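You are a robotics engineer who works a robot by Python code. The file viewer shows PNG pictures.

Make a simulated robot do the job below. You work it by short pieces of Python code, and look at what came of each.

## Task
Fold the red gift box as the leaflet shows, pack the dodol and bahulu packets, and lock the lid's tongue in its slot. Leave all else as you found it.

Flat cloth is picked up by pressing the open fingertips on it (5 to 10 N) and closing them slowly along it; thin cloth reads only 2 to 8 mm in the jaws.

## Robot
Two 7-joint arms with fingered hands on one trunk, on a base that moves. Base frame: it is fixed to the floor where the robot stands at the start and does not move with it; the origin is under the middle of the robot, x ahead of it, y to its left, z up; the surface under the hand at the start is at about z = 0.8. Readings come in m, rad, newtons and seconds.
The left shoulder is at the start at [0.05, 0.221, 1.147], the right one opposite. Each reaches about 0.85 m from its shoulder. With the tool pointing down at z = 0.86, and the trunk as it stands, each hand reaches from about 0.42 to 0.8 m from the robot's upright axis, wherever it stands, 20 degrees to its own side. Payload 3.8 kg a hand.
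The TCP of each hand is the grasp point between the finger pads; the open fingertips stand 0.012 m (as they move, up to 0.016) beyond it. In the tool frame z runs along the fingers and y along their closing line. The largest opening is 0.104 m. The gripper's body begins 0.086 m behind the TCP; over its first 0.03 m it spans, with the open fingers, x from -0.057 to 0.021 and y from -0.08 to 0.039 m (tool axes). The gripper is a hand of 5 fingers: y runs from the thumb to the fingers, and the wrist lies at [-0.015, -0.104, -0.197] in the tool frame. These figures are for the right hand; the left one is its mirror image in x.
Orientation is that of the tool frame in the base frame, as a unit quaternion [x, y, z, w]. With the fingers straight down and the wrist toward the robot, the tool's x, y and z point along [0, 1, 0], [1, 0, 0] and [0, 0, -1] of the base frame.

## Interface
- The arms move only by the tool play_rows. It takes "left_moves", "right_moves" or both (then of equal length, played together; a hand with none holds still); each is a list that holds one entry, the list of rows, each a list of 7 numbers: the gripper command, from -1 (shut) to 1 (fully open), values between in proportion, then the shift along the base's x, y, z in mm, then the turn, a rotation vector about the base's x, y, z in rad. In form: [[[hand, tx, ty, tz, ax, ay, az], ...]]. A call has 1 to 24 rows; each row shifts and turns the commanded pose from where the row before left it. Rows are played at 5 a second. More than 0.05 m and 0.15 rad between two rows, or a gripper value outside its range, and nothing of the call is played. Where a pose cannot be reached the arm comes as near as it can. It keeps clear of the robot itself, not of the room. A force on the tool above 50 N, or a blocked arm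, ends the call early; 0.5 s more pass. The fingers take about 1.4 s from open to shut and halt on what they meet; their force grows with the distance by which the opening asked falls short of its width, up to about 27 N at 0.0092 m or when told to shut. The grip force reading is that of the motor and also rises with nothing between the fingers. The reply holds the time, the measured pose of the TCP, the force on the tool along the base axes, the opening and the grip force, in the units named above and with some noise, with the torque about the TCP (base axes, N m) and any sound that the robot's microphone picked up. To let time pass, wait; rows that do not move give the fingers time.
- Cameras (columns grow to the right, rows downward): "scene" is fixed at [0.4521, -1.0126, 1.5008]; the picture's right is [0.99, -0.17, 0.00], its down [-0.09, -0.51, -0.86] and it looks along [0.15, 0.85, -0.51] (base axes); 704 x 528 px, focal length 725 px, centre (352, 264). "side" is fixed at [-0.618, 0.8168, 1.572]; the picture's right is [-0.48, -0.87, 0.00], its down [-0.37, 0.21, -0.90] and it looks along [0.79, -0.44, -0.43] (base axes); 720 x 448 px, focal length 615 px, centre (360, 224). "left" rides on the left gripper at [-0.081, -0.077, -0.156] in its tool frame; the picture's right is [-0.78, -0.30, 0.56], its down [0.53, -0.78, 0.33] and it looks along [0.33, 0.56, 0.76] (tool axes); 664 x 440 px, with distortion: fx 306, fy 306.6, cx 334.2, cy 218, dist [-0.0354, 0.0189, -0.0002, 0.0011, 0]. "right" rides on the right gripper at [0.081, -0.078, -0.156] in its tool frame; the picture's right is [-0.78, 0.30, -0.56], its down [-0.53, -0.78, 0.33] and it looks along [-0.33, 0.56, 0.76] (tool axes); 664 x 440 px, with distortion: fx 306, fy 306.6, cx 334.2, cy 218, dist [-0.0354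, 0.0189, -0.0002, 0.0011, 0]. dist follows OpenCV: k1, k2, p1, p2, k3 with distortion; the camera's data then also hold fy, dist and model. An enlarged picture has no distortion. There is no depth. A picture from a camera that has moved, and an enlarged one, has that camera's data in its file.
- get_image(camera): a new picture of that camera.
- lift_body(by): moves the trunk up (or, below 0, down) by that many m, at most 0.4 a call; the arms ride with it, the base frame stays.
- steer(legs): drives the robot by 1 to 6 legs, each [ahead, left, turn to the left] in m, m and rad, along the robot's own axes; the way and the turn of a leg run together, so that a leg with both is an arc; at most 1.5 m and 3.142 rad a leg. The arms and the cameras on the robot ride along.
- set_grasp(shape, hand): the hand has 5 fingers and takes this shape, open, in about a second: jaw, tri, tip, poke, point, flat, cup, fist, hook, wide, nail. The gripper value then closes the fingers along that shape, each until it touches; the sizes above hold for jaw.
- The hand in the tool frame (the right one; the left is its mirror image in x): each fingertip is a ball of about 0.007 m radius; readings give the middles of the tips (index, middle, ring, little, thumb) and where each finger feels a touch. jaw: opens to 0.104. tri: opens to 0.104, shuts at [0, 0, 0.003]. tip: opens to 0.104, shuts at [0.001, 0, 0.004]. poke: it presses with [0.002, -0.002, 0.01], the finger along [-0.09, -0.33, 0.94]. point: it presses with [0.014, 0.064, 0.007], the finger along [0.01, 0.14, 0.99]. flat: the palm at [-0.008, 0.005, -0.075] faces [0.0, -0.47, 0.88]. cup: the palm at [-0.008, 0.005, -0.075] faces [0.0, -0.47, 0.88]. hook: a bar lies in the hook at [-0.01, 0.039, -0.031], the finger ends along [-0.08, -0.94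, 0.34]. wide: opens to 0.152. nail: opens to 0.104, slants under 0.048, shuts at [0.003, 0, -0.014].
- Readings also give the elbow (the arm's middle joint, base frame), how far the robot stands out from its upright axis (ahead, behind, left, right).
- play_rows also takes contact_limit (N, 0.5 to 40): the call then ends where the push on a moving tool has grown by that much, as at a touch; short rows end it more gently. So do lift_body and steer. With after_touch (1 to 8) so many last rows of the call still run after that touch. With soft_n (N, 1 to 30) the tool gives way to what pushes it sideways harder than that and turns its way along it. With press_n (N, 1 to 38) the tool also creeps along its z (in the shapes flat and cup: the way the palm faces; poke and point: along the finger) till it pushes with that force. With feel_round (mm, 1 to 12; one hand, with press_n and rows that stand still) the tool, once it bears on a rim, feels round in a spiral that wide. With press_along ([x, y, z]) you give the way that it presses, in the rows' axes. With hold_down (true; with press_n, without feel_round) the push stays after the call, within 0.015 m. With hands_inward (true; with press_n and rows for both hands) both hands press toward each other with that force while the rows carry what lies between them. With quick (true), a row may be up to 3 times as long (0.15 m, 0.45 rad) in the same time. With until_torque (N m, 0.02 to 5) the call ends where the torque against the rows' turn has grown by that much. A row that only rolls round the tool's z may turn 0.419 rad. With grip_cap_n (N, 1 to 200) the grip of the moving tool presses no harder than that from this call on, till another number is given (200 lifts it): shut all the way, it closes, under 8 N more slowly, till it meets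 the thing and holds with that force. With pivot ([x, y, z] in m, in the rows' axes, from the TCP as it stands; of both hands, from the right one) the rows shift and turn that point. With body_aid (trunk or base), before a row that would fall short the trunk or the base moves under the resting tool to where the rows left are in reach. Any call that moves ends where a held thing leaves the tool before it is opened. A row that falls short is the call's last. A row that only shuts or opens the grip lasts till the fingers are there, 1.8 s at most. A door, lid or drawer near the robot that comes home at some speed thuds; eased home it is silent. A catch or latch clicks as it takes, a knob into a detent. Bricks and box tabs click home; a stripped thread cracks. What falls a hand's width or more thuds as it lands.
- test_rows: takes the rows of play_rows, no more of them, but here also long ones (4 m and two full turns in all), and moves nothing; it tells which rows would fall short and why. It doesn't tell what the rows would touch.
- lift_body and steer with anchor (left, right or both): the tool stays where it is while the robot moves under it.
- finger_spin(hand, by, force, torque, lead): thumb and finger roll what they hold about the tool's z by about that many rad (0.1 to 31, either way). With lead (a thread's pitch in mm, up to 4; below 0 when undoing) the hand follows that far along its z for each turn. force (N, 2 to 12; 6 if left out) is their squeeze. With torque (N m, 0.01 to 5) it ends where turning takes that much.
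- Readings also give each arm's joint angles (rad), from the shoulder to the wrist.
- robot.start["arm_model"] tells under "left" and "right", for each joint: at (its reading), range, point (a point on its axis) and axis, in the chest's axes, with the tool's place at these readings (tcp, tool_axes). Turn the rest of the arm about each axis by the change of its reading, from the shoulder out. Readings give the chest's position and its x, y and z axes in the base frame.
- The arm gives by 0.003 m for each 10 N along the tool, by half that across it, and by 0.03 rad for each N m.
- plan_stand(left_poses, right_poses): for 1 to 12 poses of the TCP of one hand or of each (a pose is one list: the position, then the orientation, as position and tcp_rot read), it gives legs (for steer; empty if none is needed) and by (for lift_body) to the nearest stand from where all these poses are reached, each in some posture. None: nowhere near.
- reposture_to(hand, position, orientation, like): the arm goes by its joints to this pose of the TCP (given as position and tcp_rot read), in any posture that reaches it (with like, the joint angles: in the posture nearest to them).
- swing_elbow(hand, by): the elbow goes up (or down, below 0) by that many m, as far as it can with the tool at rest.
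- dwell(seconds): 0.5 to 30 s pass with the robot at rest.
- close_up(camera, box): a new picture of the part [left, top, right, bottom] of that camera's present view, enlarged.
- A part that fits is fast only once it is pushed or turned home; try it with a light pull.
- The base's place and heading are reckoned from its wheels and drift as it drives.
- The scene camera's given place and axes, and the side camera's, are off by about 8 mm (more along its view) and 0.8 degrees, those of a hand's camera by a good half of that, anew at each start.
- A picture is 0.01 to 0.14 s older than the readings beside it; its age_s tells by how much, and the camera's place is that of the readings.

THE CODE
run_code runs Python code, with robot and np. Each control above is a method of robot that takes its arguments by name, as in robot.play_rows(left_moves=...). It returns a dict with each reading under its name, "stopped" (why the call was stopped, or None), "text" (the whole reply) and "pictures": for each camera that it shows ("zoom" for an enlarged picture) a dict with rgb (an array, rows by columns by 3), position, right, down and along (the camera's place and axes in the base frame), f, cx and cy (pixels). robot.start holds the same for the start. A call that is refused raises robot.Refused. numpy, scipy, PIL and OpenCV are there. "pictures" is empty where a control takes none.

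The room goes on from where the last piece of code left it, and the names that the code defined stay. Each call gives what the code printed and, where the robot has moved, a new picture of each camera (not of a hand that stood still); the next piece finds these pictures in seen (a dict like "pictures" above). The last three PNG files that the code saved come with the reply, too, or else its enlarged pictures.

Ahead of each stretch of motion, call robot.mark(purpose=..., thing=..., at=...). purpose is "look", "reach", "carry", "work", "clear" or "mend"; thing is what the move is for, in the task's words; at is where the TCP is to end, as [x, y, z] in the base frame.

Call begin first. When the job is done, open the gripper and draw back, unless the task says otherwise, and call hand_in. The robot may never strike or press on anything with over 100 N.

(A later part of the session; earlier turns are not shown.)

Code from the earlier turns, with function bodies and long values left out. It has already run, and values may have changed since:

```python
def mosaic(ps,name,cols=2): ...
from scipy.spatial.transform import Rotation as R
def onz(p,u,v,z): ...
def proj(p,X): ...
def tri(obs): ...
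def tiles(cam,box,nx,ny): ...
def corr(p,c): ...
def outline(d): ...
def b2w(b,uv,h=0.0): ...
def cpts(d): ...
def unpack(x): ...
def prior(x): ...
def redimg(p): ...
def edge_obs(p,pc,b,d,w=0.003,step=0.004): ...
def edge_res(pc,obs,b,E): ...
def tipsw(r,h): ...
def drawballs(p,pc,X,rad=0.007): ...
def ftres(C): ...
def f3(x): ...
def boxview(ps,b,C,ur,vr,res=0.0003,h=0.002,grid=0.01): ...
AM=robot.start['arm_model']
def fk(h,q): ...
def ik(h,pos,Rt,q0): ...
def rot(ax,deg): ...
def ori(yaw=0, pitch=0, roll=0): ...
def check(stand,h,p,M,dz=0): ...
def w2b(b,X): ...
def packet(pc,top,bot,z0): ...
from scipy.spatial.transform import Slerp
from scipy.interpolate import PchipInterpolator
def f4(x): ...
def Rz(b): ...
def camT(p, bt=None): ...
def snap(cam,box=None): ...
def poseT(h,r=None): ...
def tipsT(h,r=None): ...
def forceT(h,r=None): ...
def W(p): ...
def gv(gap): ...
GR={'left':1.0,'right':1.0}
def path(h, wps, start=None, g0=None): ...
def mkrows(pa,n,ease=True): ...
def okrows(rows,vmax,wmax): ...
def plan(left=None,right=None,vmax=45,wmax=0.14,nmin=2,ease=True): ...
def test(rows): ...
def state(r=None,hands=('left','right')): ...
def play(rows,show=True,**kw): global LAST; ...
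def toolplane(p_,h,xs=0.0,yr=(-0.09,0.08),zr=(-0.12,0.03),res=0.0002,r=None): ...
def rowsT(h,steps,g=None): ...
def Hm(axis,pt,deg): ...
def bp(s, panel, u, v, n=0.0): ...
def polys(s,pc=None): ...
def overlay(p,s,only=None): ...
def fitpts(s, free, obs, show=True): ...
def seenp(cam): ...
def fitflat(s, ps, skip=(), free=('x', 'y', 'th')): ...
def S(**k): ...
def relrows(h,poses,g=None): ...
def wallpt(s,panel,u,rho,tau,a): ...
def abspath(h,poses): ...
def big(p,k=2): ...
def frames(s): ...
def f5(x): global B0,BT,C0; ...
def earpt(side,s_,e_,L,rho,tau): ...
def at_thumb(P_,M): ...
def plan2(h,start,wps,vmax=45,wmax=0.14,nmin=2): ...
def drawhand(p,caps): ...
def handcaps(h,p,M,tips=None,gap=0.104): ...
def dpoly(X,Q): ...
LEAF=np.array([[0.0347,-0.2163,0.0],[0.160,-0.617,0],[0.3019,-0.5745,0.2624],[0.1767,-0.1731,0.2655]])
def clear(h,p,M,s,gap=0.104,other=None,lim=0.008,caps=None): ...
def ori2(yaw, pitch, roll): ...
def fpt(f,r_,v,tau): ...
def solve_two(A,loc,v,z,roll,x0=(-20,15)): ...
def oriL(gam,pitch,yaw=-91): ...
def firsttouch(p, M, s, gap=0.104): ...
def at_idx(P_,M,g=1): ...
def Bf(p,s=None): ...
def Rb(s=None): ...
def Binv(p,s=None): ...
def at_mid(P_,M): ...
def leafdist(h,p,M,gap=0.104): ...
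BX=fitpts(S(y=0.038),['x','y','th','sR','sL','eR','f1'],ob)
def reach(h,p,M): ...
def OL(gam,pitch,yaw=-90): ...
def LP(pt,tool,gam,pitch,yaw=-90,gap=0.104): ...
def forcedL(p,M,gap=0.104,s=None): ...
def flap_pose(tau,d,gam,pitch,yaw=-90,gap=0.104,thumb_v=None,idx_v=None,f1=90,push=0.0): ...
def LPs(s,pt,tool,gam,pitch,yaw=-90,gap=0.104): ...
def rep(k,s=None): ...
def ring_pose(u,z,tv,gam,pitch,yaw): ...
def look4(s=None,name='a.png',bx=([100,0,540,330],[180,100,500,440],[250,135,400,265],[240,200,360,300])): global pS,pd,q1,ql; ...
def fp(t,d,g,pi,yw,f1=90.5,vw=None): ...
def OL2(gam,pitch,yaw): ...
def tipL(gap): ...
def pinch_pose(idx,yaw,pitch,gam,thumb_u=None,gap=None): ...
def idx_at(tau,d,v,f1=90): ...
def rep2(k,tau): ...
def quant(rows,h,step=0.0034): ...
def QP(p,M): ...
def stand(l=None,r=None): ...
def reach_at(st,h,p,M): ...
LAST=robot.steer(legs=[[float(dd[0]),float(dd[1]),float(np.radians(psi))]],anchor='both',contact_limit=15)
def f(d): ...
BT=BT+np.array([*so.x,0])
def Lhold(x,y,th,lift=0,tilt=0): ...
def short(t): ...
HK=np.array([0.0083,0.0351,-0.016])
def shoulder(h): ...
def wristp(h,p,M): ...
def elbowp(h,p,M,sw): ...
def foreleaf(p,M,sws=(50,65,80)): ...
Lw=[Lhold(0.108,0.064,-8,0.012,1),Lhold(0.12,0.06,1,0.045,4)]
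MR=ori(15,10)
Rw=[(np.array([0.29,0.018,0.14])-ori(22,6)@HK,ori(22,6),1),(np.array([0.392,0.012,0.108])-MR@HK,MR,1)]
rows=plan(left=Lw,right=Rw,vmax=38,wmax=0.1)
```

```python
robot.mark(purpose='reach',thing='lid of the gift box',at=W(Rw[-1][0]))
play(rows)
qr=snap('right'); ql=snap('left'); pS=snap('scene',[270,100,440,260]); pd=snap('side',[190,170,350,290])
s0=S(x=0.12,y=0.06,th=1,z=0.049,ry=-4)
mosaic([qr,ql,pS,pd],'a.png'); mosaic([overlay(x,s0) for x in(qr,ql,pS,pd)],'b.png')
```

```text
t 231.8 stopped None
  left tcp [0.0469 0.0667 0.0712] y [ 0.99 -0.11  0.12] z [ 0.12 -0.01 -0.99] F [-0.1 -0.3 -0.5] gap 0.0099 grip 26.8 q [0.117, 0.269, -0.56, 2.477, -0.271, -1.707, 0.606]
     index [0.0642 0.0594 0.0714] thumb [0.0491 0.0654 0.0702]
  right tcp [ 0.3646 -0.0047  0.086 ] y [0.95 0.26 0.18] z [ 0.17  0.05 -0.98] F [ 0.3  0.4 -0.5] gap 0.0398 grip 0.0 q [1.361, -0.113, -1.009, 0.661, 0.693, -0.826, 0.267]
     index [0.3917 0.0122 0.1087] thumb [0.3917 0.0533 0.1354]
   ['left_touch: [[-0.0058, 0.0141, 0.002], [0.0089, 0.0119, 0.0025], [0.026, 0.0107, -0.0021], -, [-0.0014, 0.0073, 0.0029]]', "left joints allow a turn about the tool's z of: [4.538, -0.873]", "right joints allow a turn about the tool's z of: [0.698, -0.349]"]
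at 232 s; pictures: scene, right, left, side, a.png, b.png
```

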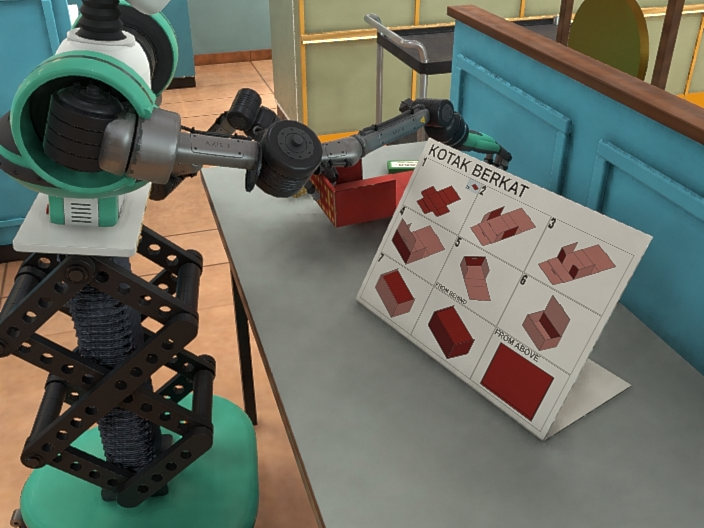

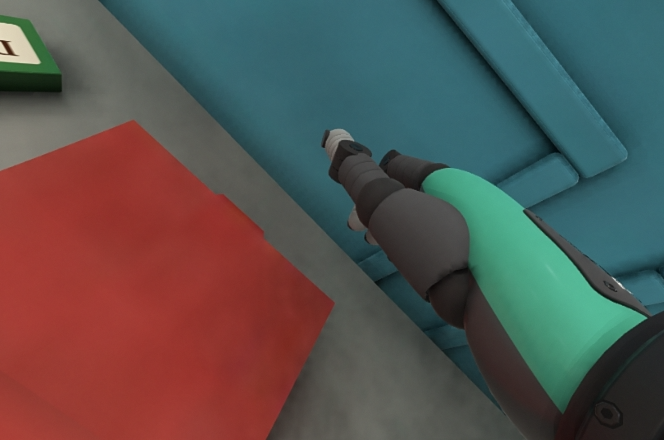

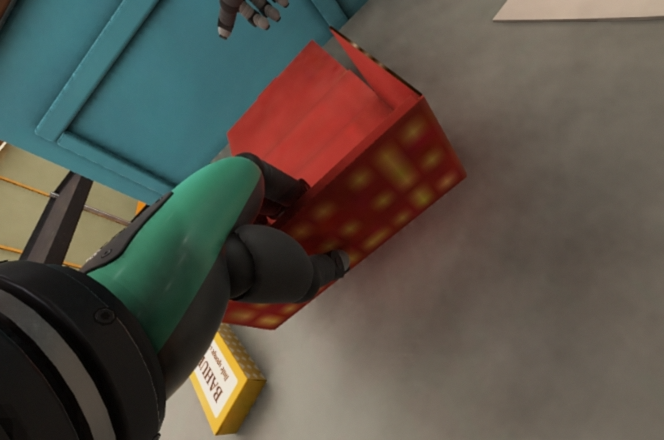

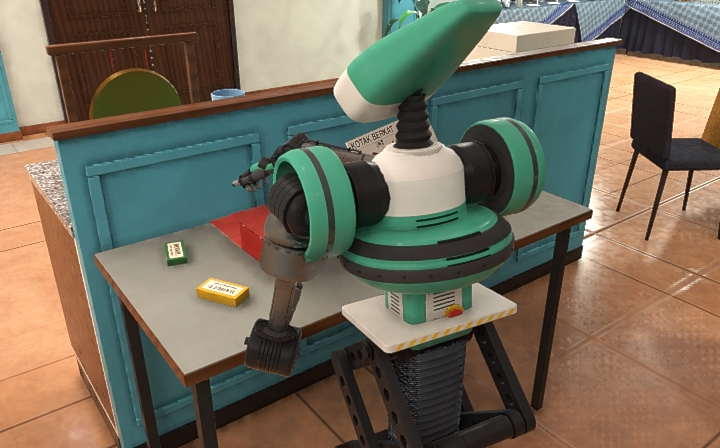

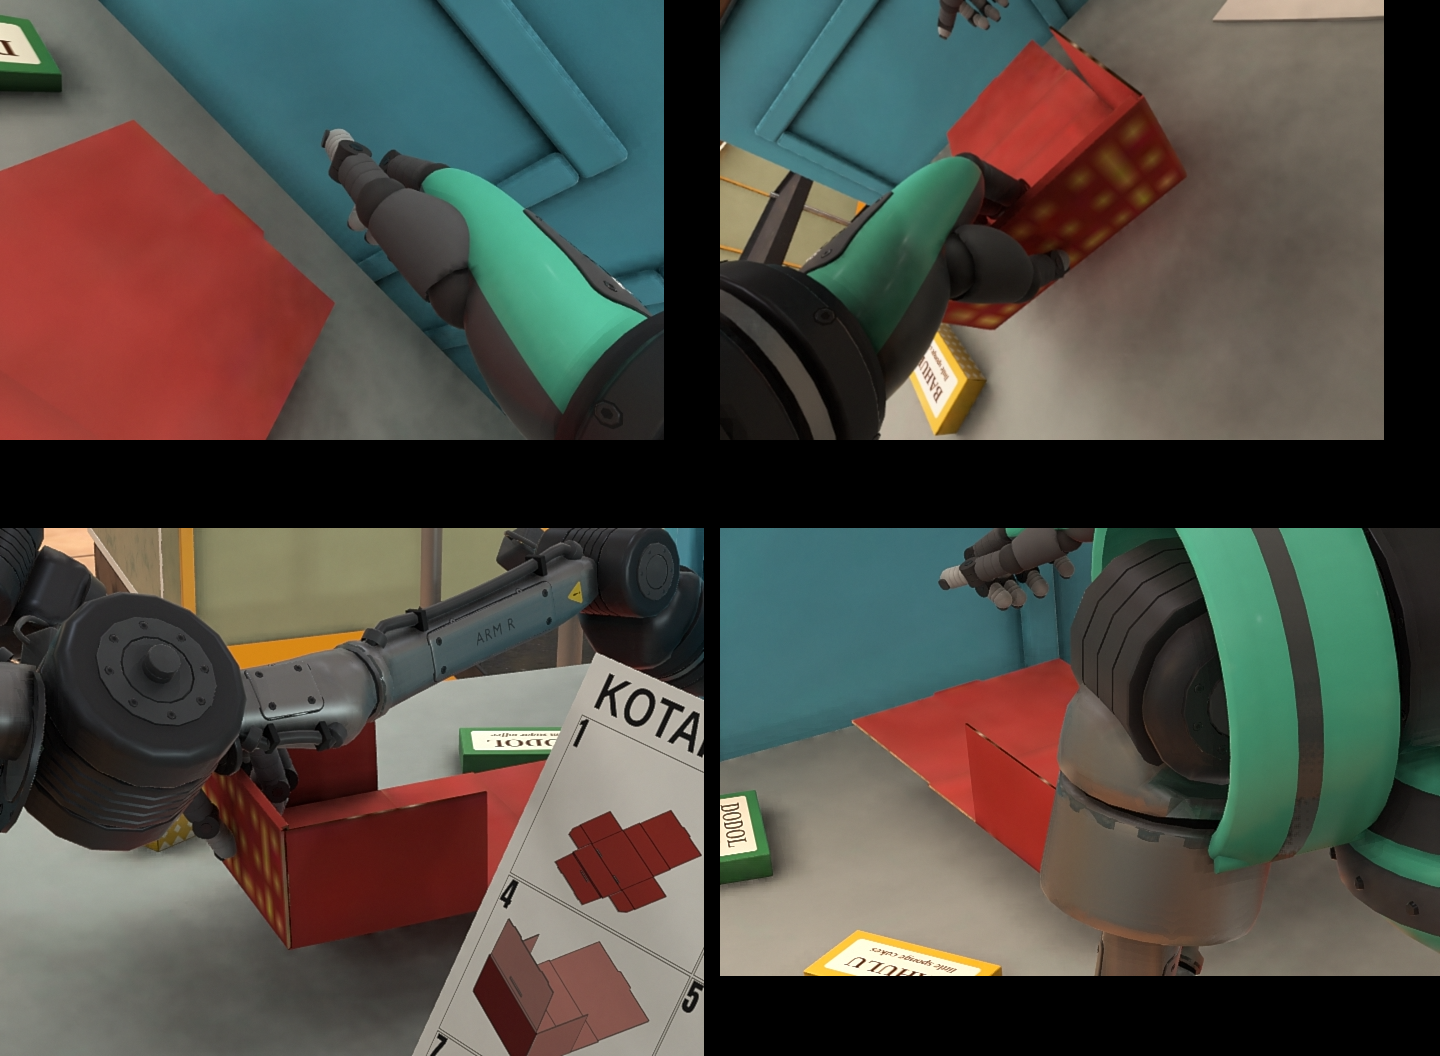

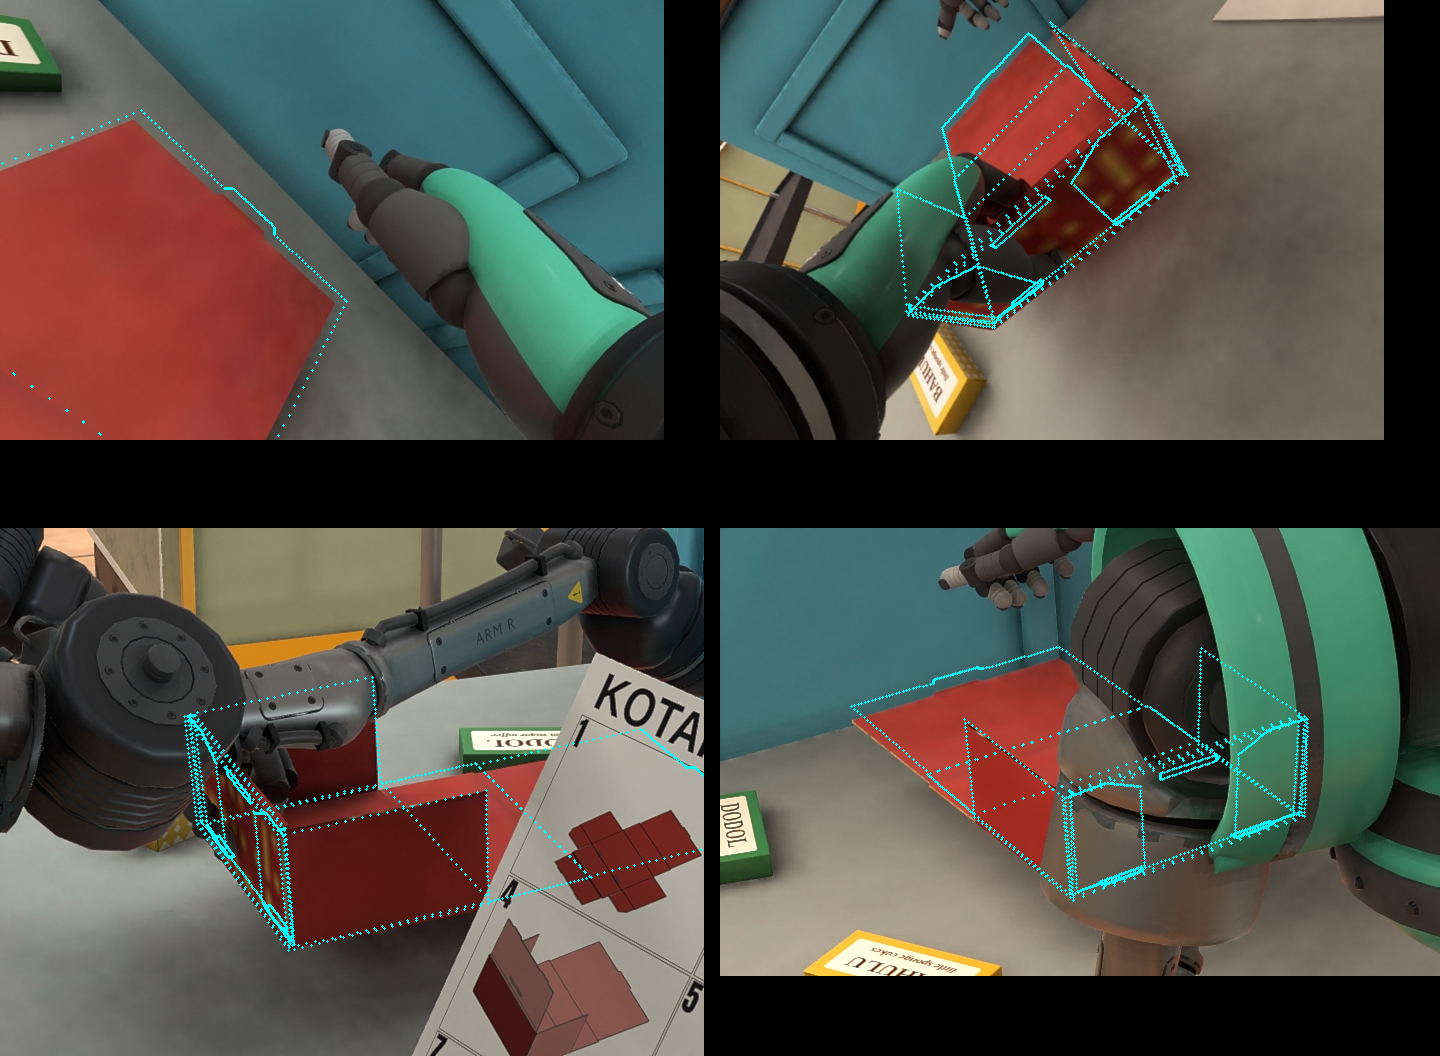

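```python
obs=[(qr,'lid',250,87.6,134,121),(qr,'lid',250,-87.6,334,304),(ql,'lid',250,-87.6,313,41),(ql,'lid',250,87.6,227,134),(ql,'sR',62.5,-166.2,331,28),(ql,'front',-62.5,-91.5,466,177),(ql,'front',-62.5,91.5,275,329),(pS,'front',-62.5,-91.5,289,420),(pS,'sR',62.5,-166.2,487,264),(pd,'lid',250,87.6,132,193),(pd,'sL',62.5,166.2,247,197)]
sU=fitpts(s0,['x','y','th','z','rx','ry','b1'],obs); print(bp(sU,'lid',250,-49.5))
HT=np.array([[0.0083,0.0351,-0.016],[-0.0096,0.0402,-0.0069],[-0.0291,0.0326,-0.0148]])
def hook_pose(s,sl,yaw,pitch,off=0.0,v=-49.5):
    M=ori(s['th']+yaw,pitch); T=frames(s)['lid']; n=T[:3,2]; c=bp(s,'lid',250-sl,v,0)
    p=c-M@HT[0]; dmax=max((p+M@t-c)@n for t in HT); return (p-n*(dmax+0.0075+off),M,1)
dx=sU['x']-0.12; dy=sU['y']-0.06; dth=sU['th']-1
def SB(x,lift,tilt,b1,b2): return S(x=x+dx,y=0.06+dy,th=1+dth,z=lift+0.0635*np.sin(np.radians(tilt)),ry=-tilt,rx=0,b1=b1,b2=b2)
seq=[(0.120,0.045,4,sU['b1'],0,-17,10,0.006),(0.126,0.045,4,sU['b1'],0,14,10,0.005),(0.126,0.03,3,8,3,15,8,0),(0.126,0.006,1,22,11,15,5,0),(0.126,-0.001,0,42,23,14,2,0),(0.126,-0.001,0,60,33,14,0,0),(0.126,-0.001,0,76,41,15,0,0),(0.126,-0.001,0,89,48,16,0,0)]
Lw=[];Rw=[]
for x,l,t,b1,b2,sl,pi,off in seq:
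    Lw.append(Lhold(x,0.06,1,l,t)); Rw.append(hook_pose(SB(x,max(l,0),t,b1,b2),sl,14,pi,off))
    oth=handcaps('left',*Lw[-1][:2],gap=0.01)
    print(Rw[-1][0].round(3),short(reach('right',*Rw[-1][:2])),foreleaf(*Rw[-1][:2]),{k:v for k,v in clear('right',*Rw[-1][:2],BX,gap=0.05,other=oth,lim=0.04).items() if 'other' in k},{k:v for k,v in clear('left',*Lw[-1][:2],SB(x,max(l,0),t,b1,b2),gap=0.01,lim=0.03).items() if 'lid' in k})
```

```text
{'x': 0.1187, 'y': 0.0605, 'th': 1.3498, 'z': 0.0473, 'rx': -0.0469, 'ry': -2.5581, 'b1': -1.0701} res mm [-0.5  0.   0.2  0.1 -0.4 -0.3  0.6 -0.5 -0.3 -1.1  1.  -0.7 -0.1  0.3
 -1.1  1.3 -0.1  1.1 -0.9  0.5 -2.4 -0.9]
[0.3696 0.0169 0.0561]
[0.359 0.001 0.03 ] ok [54, 51, 50] {} {}
[0.334 0.    0.029] ok [49, 45, 43] {} {}
[ 0.329 -0.     0.048] ok [50, 46, 44] {} {}
[ 0.312 -0.001  0.069] ok [53, 49, 48] {} {}
[ 0.259 -0.002  0.121] ok [67, 66, 66] {} {}
[ 0.193 -0.004  0.148] ok [103, 103, 104] {} {}
[ 0.133 -0.005  0.146] ok [140, 140, 140] {} {}
[ 0.089 -0.006  0.128] ok [166, 166, 166] {'cam/other': 28, 'index0/other': 37} {}
at 232 s; pictures: scene, side
```

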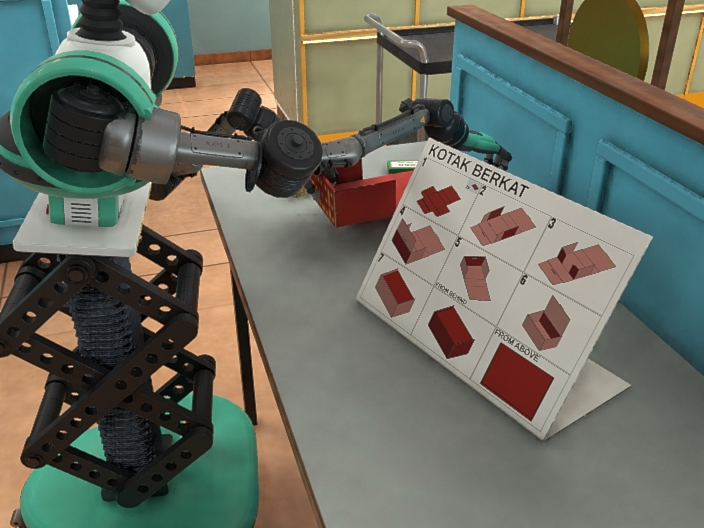

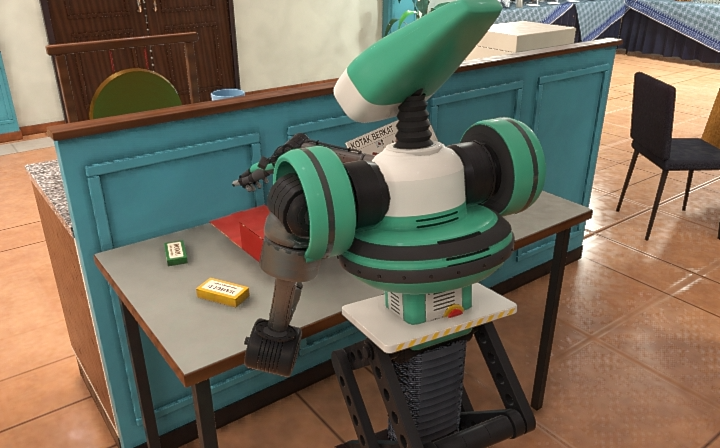

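```python
def plan_sync(ws,vmax=40,wmax=0.12,nmin=2,starts=None):
    pts={h:[ (starts or {}).get(h,poseT(h))+(GR[h],)]+list(w) for h,w in ws.items()}
    n=len(list(ws.values())[0]); cost=np.zeros(n)
    for P_ in pts.values(): cost=np.maximum(cost,[max(np.linalg.norm(P_[i+1][0]-P_[i][0])/0.05,R.from_matrix(P_[i+1][1]@P_[i][1].T).magnitude()/0.15,1e-3) for i in range(n)])
    t=np.r_[0,np.cumsum(cost)]
    pas={h:(t,PchipInterpolator(t,np.array([k[0] for k in P_])),Slerp(t,R.from_matrix(np.array([k[1] for k in P_]))),np.array([k[2] for k in P_],float)) for h,P_ in pts.items()}
    for n in range(nmin,200):
        rows={h:mkrows(pa,n) for h,pa in pas.items()}
        if all(okrows(r,vmax,wmax) for r in rows.values()): return rows
def SB(x,lift,tilt,b1,b2):
    t=tilt*0.64; return S(x=x+dx,y=0.06+dy,th=1+dth,z=lift+0.0635*np.sin(np.radians(t))-(0.0005 if lift>0 else 0),ry=-t,rx=0,b1=b1,b2=b2)
Lw=[];Rw=[]
for x,l,t,b1,b2,sl,pi,off in seq:
    Lw.append(Lhold(x,0.06,1,l+(0.0015 if l<=0 else 0),t)); Rw.append(hook_pose(SB(x,max(l,0),t,b1,b2),sl,14,pi,off))
print(bp(SB(*seq[0][:5]),'lid',250,-49.5),Rw[0][0]+Rw[0][1]@HK)
rows=plan_sync({'left':Lw[:2],'right':Rw[:2]},vmax=16); test(rows)
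robot.mark(purpose='reach',thing='lid of the gift box',at=W(Rw[1][0]))
play(rows)
qr=snap('right',[240,90,480,330]); ql=snap('left',[200,0,400,150]); mosaic([qr,ql],'a.png')
```

```text
[0.3696 0.0169 0.056 ] [0.387  0.0173 0.043 ]
10 rows: every row is in reach
left fingertips at the last pose, as now bent (base frame): [[0.641, 0.288, 0.871], [0.64, 0.303, 0.87], [0.637, 0.32, 0.874], [0.637, 0.336, 0.886], [0.625, 0.291, 0.87]]
right fingertips at the last pose, as now bent (base frame): [[0.932, 0.292, 0.846], [0.944, 0.276, 0.839], [0.945, 0.257, 0.843], [0.941, 0.236, 0.856], [0.926, 0.333, 0.873]]
t 234.3 stopped None
  left tcp [0.0541 0.0652 0.0702] y [ 0.99 -0.1   0.13] z [ 0.13 -0.01 -0.99] F [-4.6  0.3 -0.3] gap 0.0101 grip 26.6 q [0.12, 0.269, -0.56, 2.454, -0.281, -1.684, 0.613]
     index [0.0714 0.058  0.0707] thumb [0.0563 0.0639 0.0693]
  right tcp [0.333  0.0003 0.023 ] y [0.95 0.25 0.18] z [ 0.17  0.05 -0.98] F [ 3.6 -0.2  0.5] gap 0.0398 grip 0.0 q [1.363, 0.026, -1.428, 0.84, 0.81, -0.691, 0.579]
     index [0.3624 0.016  0.0445] thumb [0.3602 0.0582 0.0725]
   ['left_touch: [[-0.0045, 0.0138, 0.0005], [0.0088, 0.0121, 0.0034], [0.0274, 0.0117, -0.0024], -, [-0.0002, 0.0066, 0.0021]]', 'right_touch: [[0.0112, 0.0464, -0.0283], -, -, -, -]', "left joints allow a turn about the tool's z of: [4.538, -0.873]", "right joints allow a turn about the tool's z of: [0.873, -0.175]"]
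at 234 s; pictures: scene, right, left, side, a.png
```

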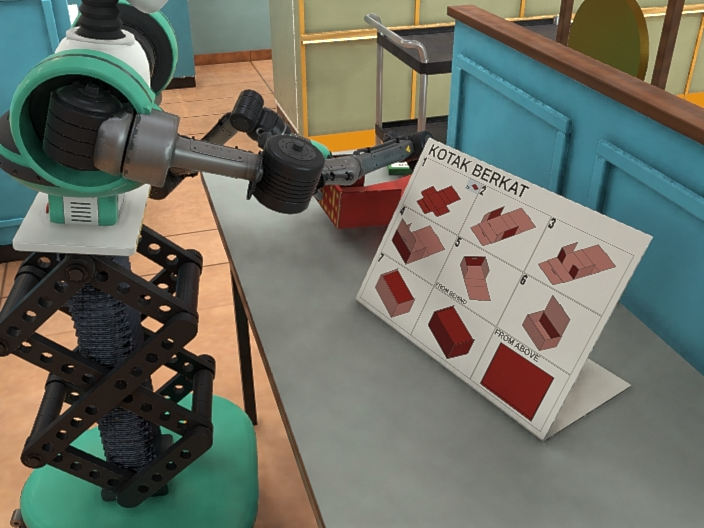

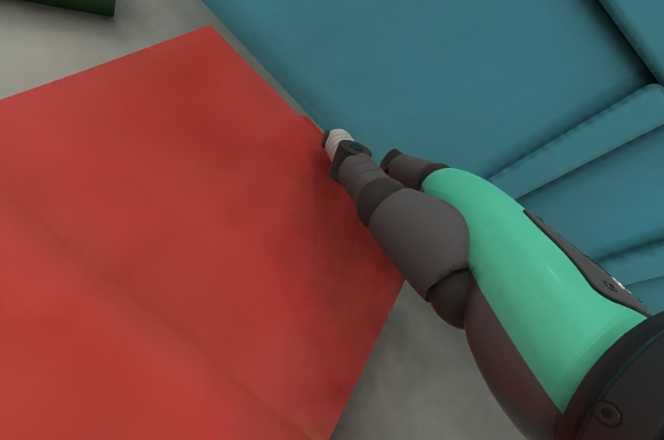

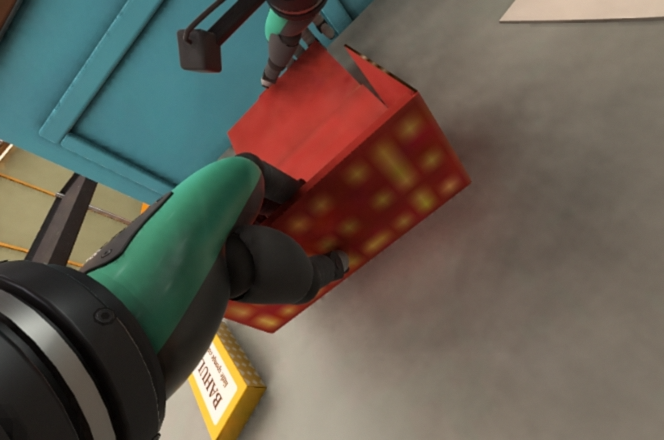

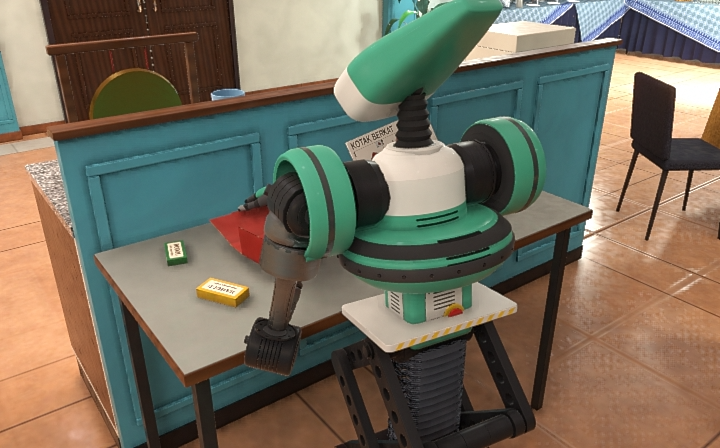

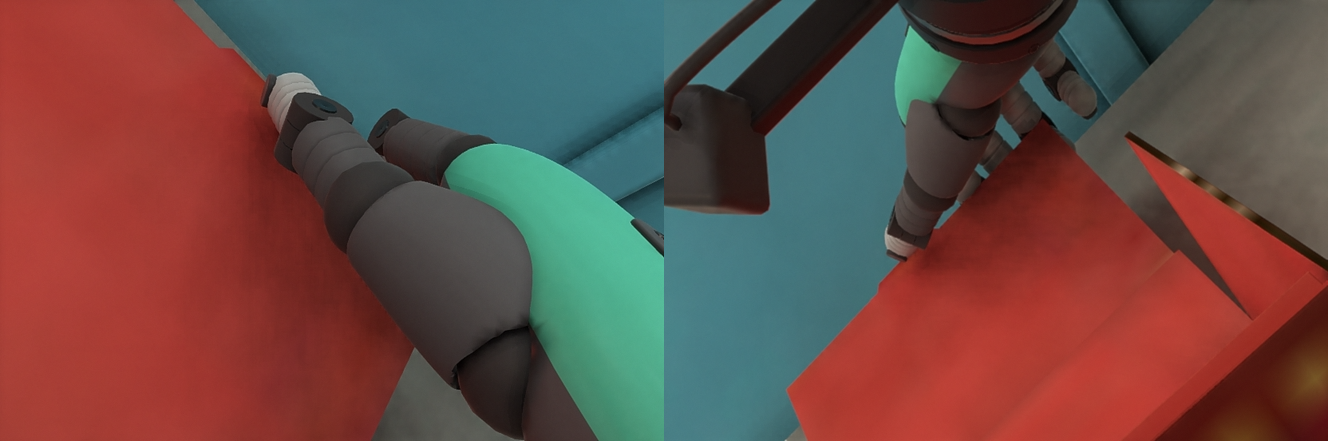

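```python
ql0=snap('left'); qr0=snap('right')
obs=[(ql,'sR',62.5,-166.2,463,134),(ql,'lid',250,-87.6,379,115),(ql,'lid',250,87.6,123,390),(ql,'back',130,-90.6,514,250),(ql0,'front',-62.5,-91.5,470,183),(ql0,'front',-62.5,91.5,272,333),(ql0,'front',-138,-91.5,416,91),(qr0,'lid',250,87.6,212,26)]
sV=fitpts(sU,['x','y','th','z','ry','b1','b2'],obs); print(bp(sV,'lid',250,-49.5),tipsT('right')[0])
dx=sV['x']-0.126; dy=sV['y']-0.06; dth=sV['th']-1; print(dx,dy,dth)
```

```text
{'x': 0.1207, 'y': 0.0597, 'th': 0.7929, 'z': 0.0391, 'ry': 6.8034, 'b1': 9.1526, 'b2': 11.0088} res mm [-0.7  0.3 -0.8 -0.3  0.4 -0.2  0.6 -0.3  0.6 -1.1  0.3  0.8 -0.9  0.8
 -0.1  0.5]
[0.3678 0.0136 0.063 ] [0.3624 0.016  0.0445]
-0.0052664068422176025 -0.0003478577069866845 -0.20708824735046572
at 234 s; pictures: none, as the robot has not moved
```

```python
starts={'left':Lw[1][:2],'right':Rw[1][:2]}
dx,dy,dth=-0.002,0.0,0.0
Lw2=[Lhold(0.126,0.06,1,0.024,2.5),Lhold(0.126,0.06,1,0.004,0.5)]+[Lhold(0.126,0.06,1,0.0005,0)]*2
St=[S(x=0.122,y=0.06,th=1,z=0.02,ry=3,rx=0,b1=14,b2=9),SB(0.126,0.002,0,24,13),SB(0.126,0,0,42,23),SB(0.126,0,0,58,32)]
Rw2=[hook_pose(s,sl,14,pi) for s,sl,pi in zip(St,(9,10,12,14),(7,3,0,0))]
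print([(k[0]+k[1]@HK).round(3) for k in Rw2])
rows=plan_sync({'left':Lw2,'right':Rw2},vmax=20,starts=starts)
robot.mark(purpose='work',thing='back wall of the gift box',at=W(Rw2[-1][0]))
play(rows)
qr=snap('right'); ql=snap('left'); pS=snap('scene',[290,100,450,260]); pd=snap('side',[190,160,350,290])
mosaic([overlay(x,St[-1]) for x in(qr,ql,pS,pd)],'b.png')
```

```text
[array([0.358, 0.015, 0.061]), array([0.341, 0.014, 0.09 ]), array([0.29 , 0.013, 0.14 ]), array([0.231, 0.012, 0.163])]
t 237.2 stopped None
  left tcp [0.0572 0.0657 0.0294] y [ 0.99 -0.11  0.06] z [ 0.06 -0.01 -1.  ] F [-3.7  2.3  5.4] gap 0.0102 grip 26.9 q [0.079, 0.276, -0.527, 2.372, -0.23, -1.609, 0.625]
     index [0.0739 0.0585 0.0282] thumb [0.0582 0.0656 0.0281]
  right tcp [ 0.1988 -0.0026  0.1496] y [0.96 0.26 0.01] z [ 0.01  0.01 -1.  ] F [ 2.5 -1.6 -0.3] gap 0.0398 grip 0.0 q [1.531, 0.36, -1.365, 1.618, 0.949, -1.243, 0.815]
     index [0.2302 0.015  0.166 ] thumb [0.2293 0.0596 0.1915]
   ['left_touch: [[-0.0066, 0.0136, 0.0018], [0.0115, 0.0114, 0.0026], [0.0268, 0.0101, -0.0009], -, [0.0002, 0.0064, 0.0006]]', 'right_touch: [[0.0092, 0.0329, -0.0175], -, -, -, [0.0514, 0.0513, -0.0402]]', "left joints allow a turn about the tool's z of: [2.967, -0.873]", "right joints allow a turn about the tool's z of: [1.92, -1.745]"]
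at 237 s; pictures: scene, right, left, side, b.png
```

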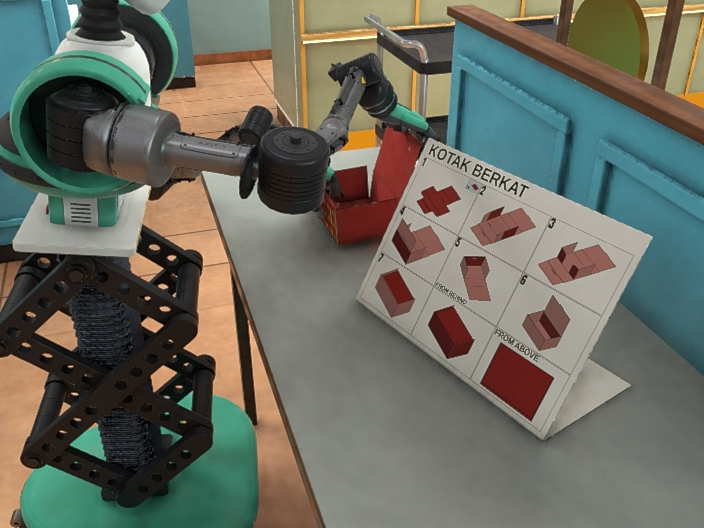

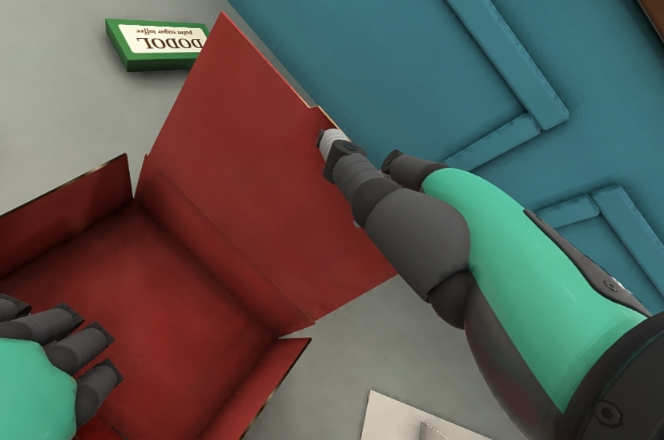

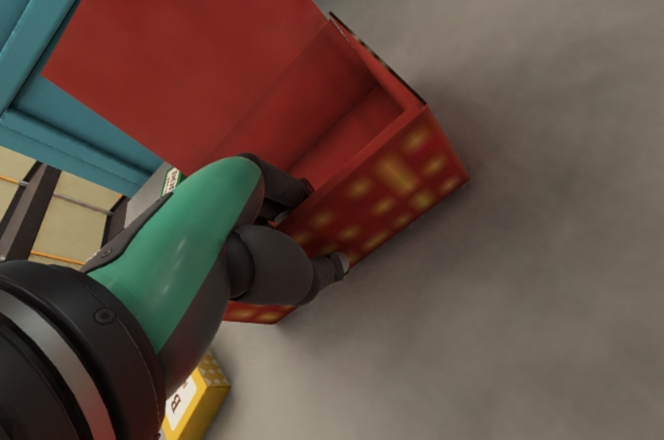

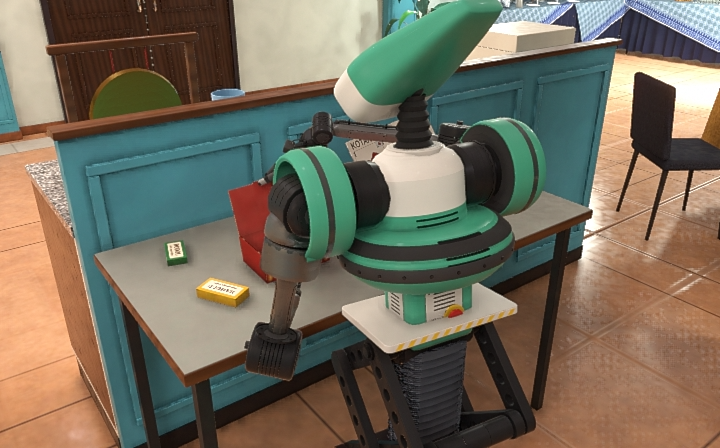

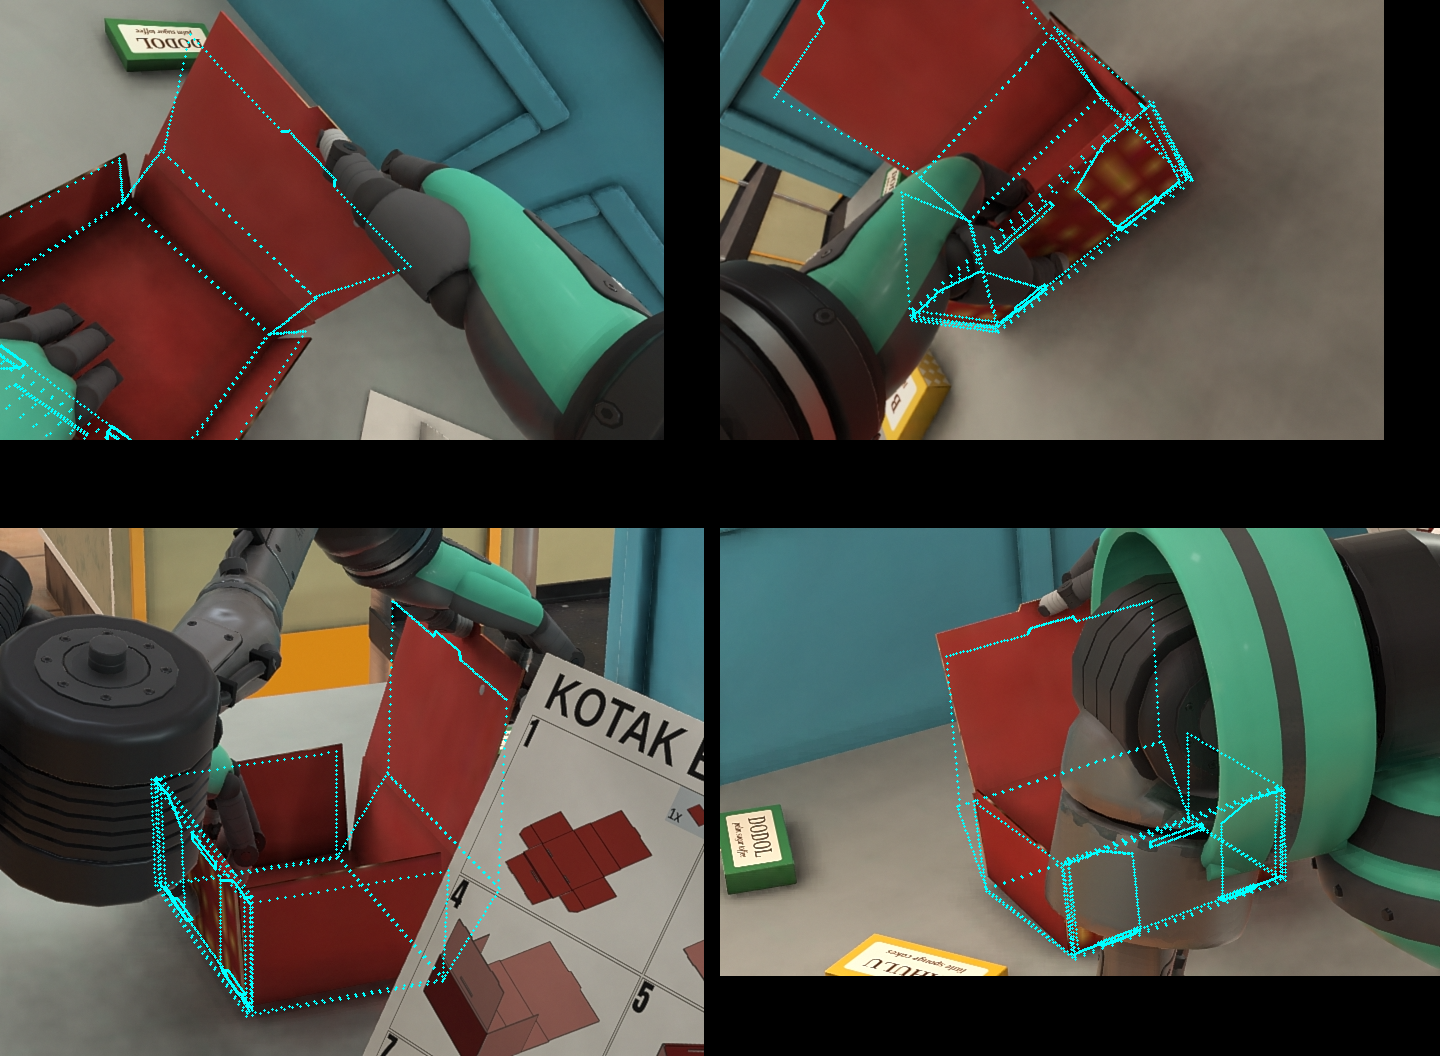

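```python
obs=[(qr,'lid',250,87.6,222,12),(qr,'back',130,90.6,145,155),(qr,'back',130,-90.6,315,323),(qr,'sL',62.5,166.2,127,153),(qr,'sR',62.5,-166.2,311,339),(qr,'sL',62.5,90.5,134,197),(ql,'lid',250,87.6,41,74),(ql,'front',-62.5,-91.5,470,178),(ql,'front',-62.5,91.5,276,324),(ql,'front',-138,-91.5,427,102),(ql,'sR',62.5,-166.2,331,12),(pS,'front',-62.5,-91.5,251,486),(pd,'lid',250,87.6,215,106)]
sV=fitpts(S(x=0.126,y=0.06,th=0,z=0,ry=0,rx=0,b1=80,b2=-10),['x','y','th','sL','sR','b1','b2'],obs); BX.update(sV)
Tl=np.linalg.inv(frames(sV)['lid']); tp=tipsT('right')
print([((Tl@[*t,1])[:3]*1000).round(1) for t in tp])
TH_=np.array([0.0504,0.0496,-0.043])
def hk(b1,b2,sl,yaw,pitch):
    s=S(b1=b1,b2=b2); k=hook_pose(s,sl,yaw,pitch,off=-0.001); Tl=np.linalg.inv(frames(s)['lid'])
    print(b1,b2,k[0].round(3),'thumb',((Tl@[*(k[0]+k[1]@TH_),1])[:3]*1000).round(1),short(reach('right',*k[:2])),foreleaf(*k[:2]),{a:v for a,v in clear('right',*k[:2],BX,gap=0.05,other=handcaps('left',*poseT('left'),gap=0.01),lim=0.04).items() if 'other' in a}); return k
Rw3=[hk(82,0,24,30,-3),hk(90,12,25,40,-6)]
```

```text
{'x': 0.1302, 'y': 0.0595, 'th': -0.6082, 'sL': 84.8281, 'sR': 84.5136, 'b1': 81.0436, 'b2': -5.5986} res mm [-2.6  6.7  1.8  1.3 -4.3 -4.   1.5 -1.6  2.2 -4.9 -0.8  2.1  7.5  4.1
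 -1.8  0.2 -1.6 -1.  -0.3  1.   6.6  4.7  0.1 -0.2  3.9  5.7]
[array([233.2, -43.4,   0.6]), array([229.1, -60.4,  -7.2]), array([233.2, -79.8,  -4.9]), array([ 247. , -100.8,    3. ]), array([257.5,   1.2,   8.5])]
82 0 [ 0.195 -0.016  0.146] thumb [250.9  -5.1   5.4] ok [75, 75, 77] {}
90 12 [ 0.157 -0.02   0.149] thumb [252.7  -6.2   2.8] ok [84, 85, 87] {}
at 237 s; pictures: scene, side
```

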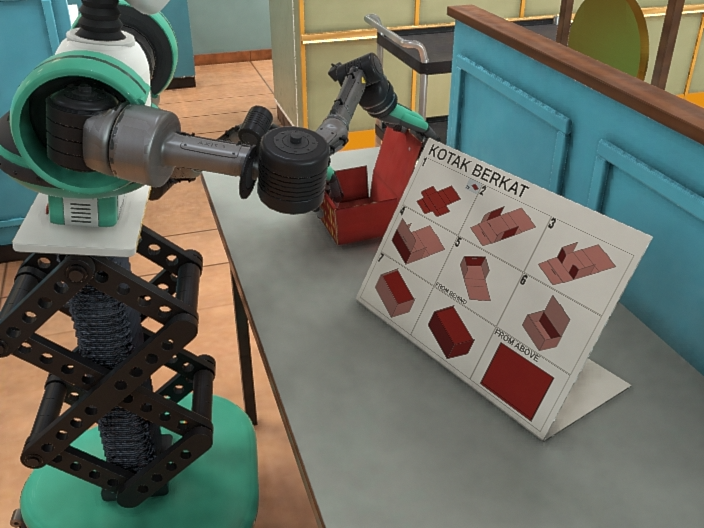

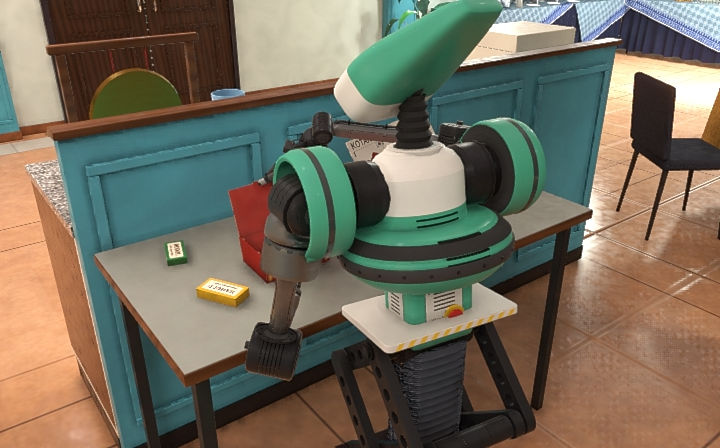

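```python
sV=fitpts(sV,['x','y','th','z','rx','ry','sL','sR','b1','b2'],obs)
Tl=np.linalg.inv(frames(sV)['lid']); print([((Tl@[*t,1])[:3]*1000).round(1) for t in tp])
za=snap('right',[290,80,410,240]); mosaic([overlay(qr,sV),overlay(ql,sV),overlay(pS,sV),za],'a.png')
```

```text
{'x': 0.1289, 'y': 0.0579, 'th': -0.8554, 'z': 0.0051, 'rx': -1.1413, 'ry': -3.587, 'sL': 87.6492, 'sR': 87.2501, 'b1': 79.8175, 'b2': -11.285} res mm [ 0.1  0.2 -0.4 -0.4 -0.9 -0.8 -0.4  0.4  1.6 -1.9  0.   1.2  0.2 -0.2
 -0.3 -1.   0.  -1.   1.9  2.3  0.1 -0.2 -1.2 -1.9  0.7 -0.2]
[array([224.6, -44.4,  -0.7]), array([220.7, -61.2,  -8.9]), array([224.3, -80.8,  -6.7]), array([ 237.2, -102. ,    1.8]), array([249.2,  -0.3,   9.1])]
at 237 s; pictures: a.png
```

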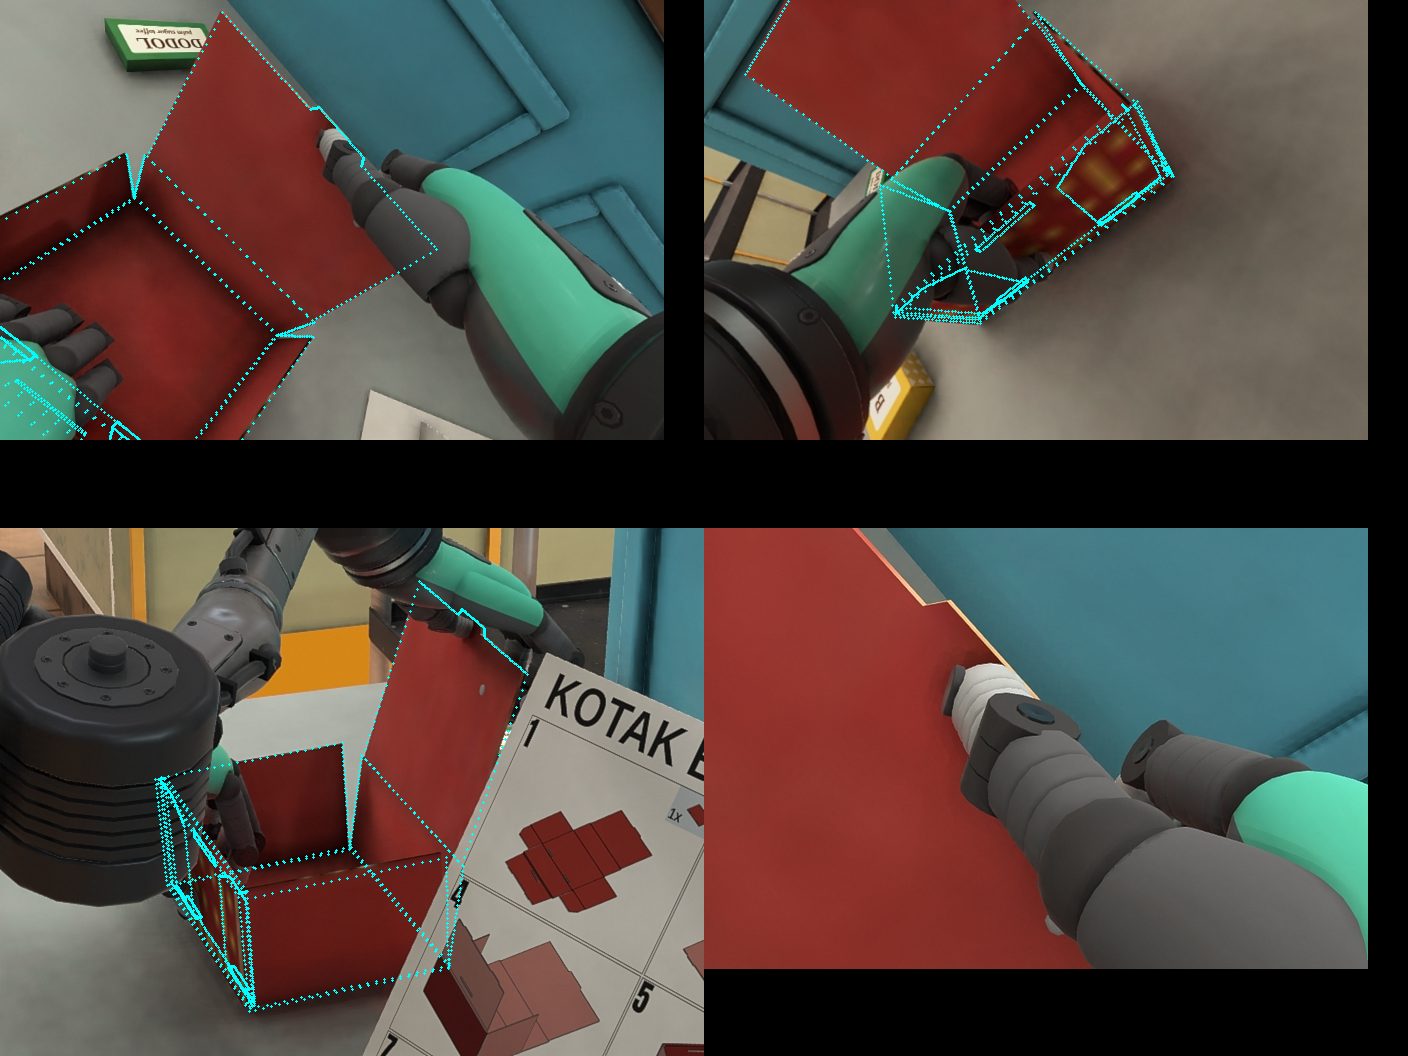

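```python
BX.update(x=0.127,y=0.0595,th=-0.5,z=0,rx=0,ry=0,sL=88,sR=88)
Rw3=[hk(83,0,24,32,-4),hk(90,13,24,46,-8)]
rows=plan(right=Rw3,vmax=14,wmax=0.1)
robot.mark(purpose='work',thing='back wall of the gift box',at=W(Rw3[-1][0]))
play(rows)
qr=snap('right'); ql=snap('left'); pS=snap('scene',[290,100,450,260]); pd=snap('side',[190,160,350,290])
mosaic([overlay(x,S(b1=90,b2=13)) for x in(qr,ql,pS,pd)],'b.png')
```

```text
83 0 [ 0.19  -0.017  0.147] thumb [250.7  -5.1   6. ] ok [75, 76, 78] {}
90 13 [ 0.155 -0.023  0.151] thumb [254.1  -7.2   6.2] ok [80, 81, 83] {}
t 239.5 stopped None
  left tcp [0.0568 0.0652 0.0269] y [ 0.99 -0.11  0.06] z [ 0.06 -0.01 -1.  ] F [-0.9 -0.3  1.6] gap 0.0102 grip 27.1 q [0.08, 0.276, -0.529, 2.37, -0.227, -1.609, 0.623]
     index [0.0715 0.0572 0.0253] thumb [0.0566 0.0649 0.0249]
  right tcp [ 0.1565 -0.0238  0.1495] y [ 0.7   0.7  -0.14] z [-0.09 -0.11 -0.99] F [ 1.  -2.6  0.8] gap 0.0394 grip 0.1 q [1.539, 0.435, -1.318, 1.609, 1.33, -1.258, 0.161]
     index [0.1732 0.0056 0.1633] thumb [0.1591 0.0477 0.1827]
   ['left_touch: [[-0.0059, 0.0107, 0.0022], [0.0114, 0.0121, 0.0031], [0.0279, 0.0119, -0.0011], -, [0.0004, 0.0051, 0.002]]', 'right_touch: [[0.011, 0.0253, -0.0105], -, -, -, [0.0427, 0.0522, -0.0414]]', "right joints allow a turn about the tool's z of: [2.443, -1.571]"]
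at 240 s; pictures: scene, right, side, b.png
```

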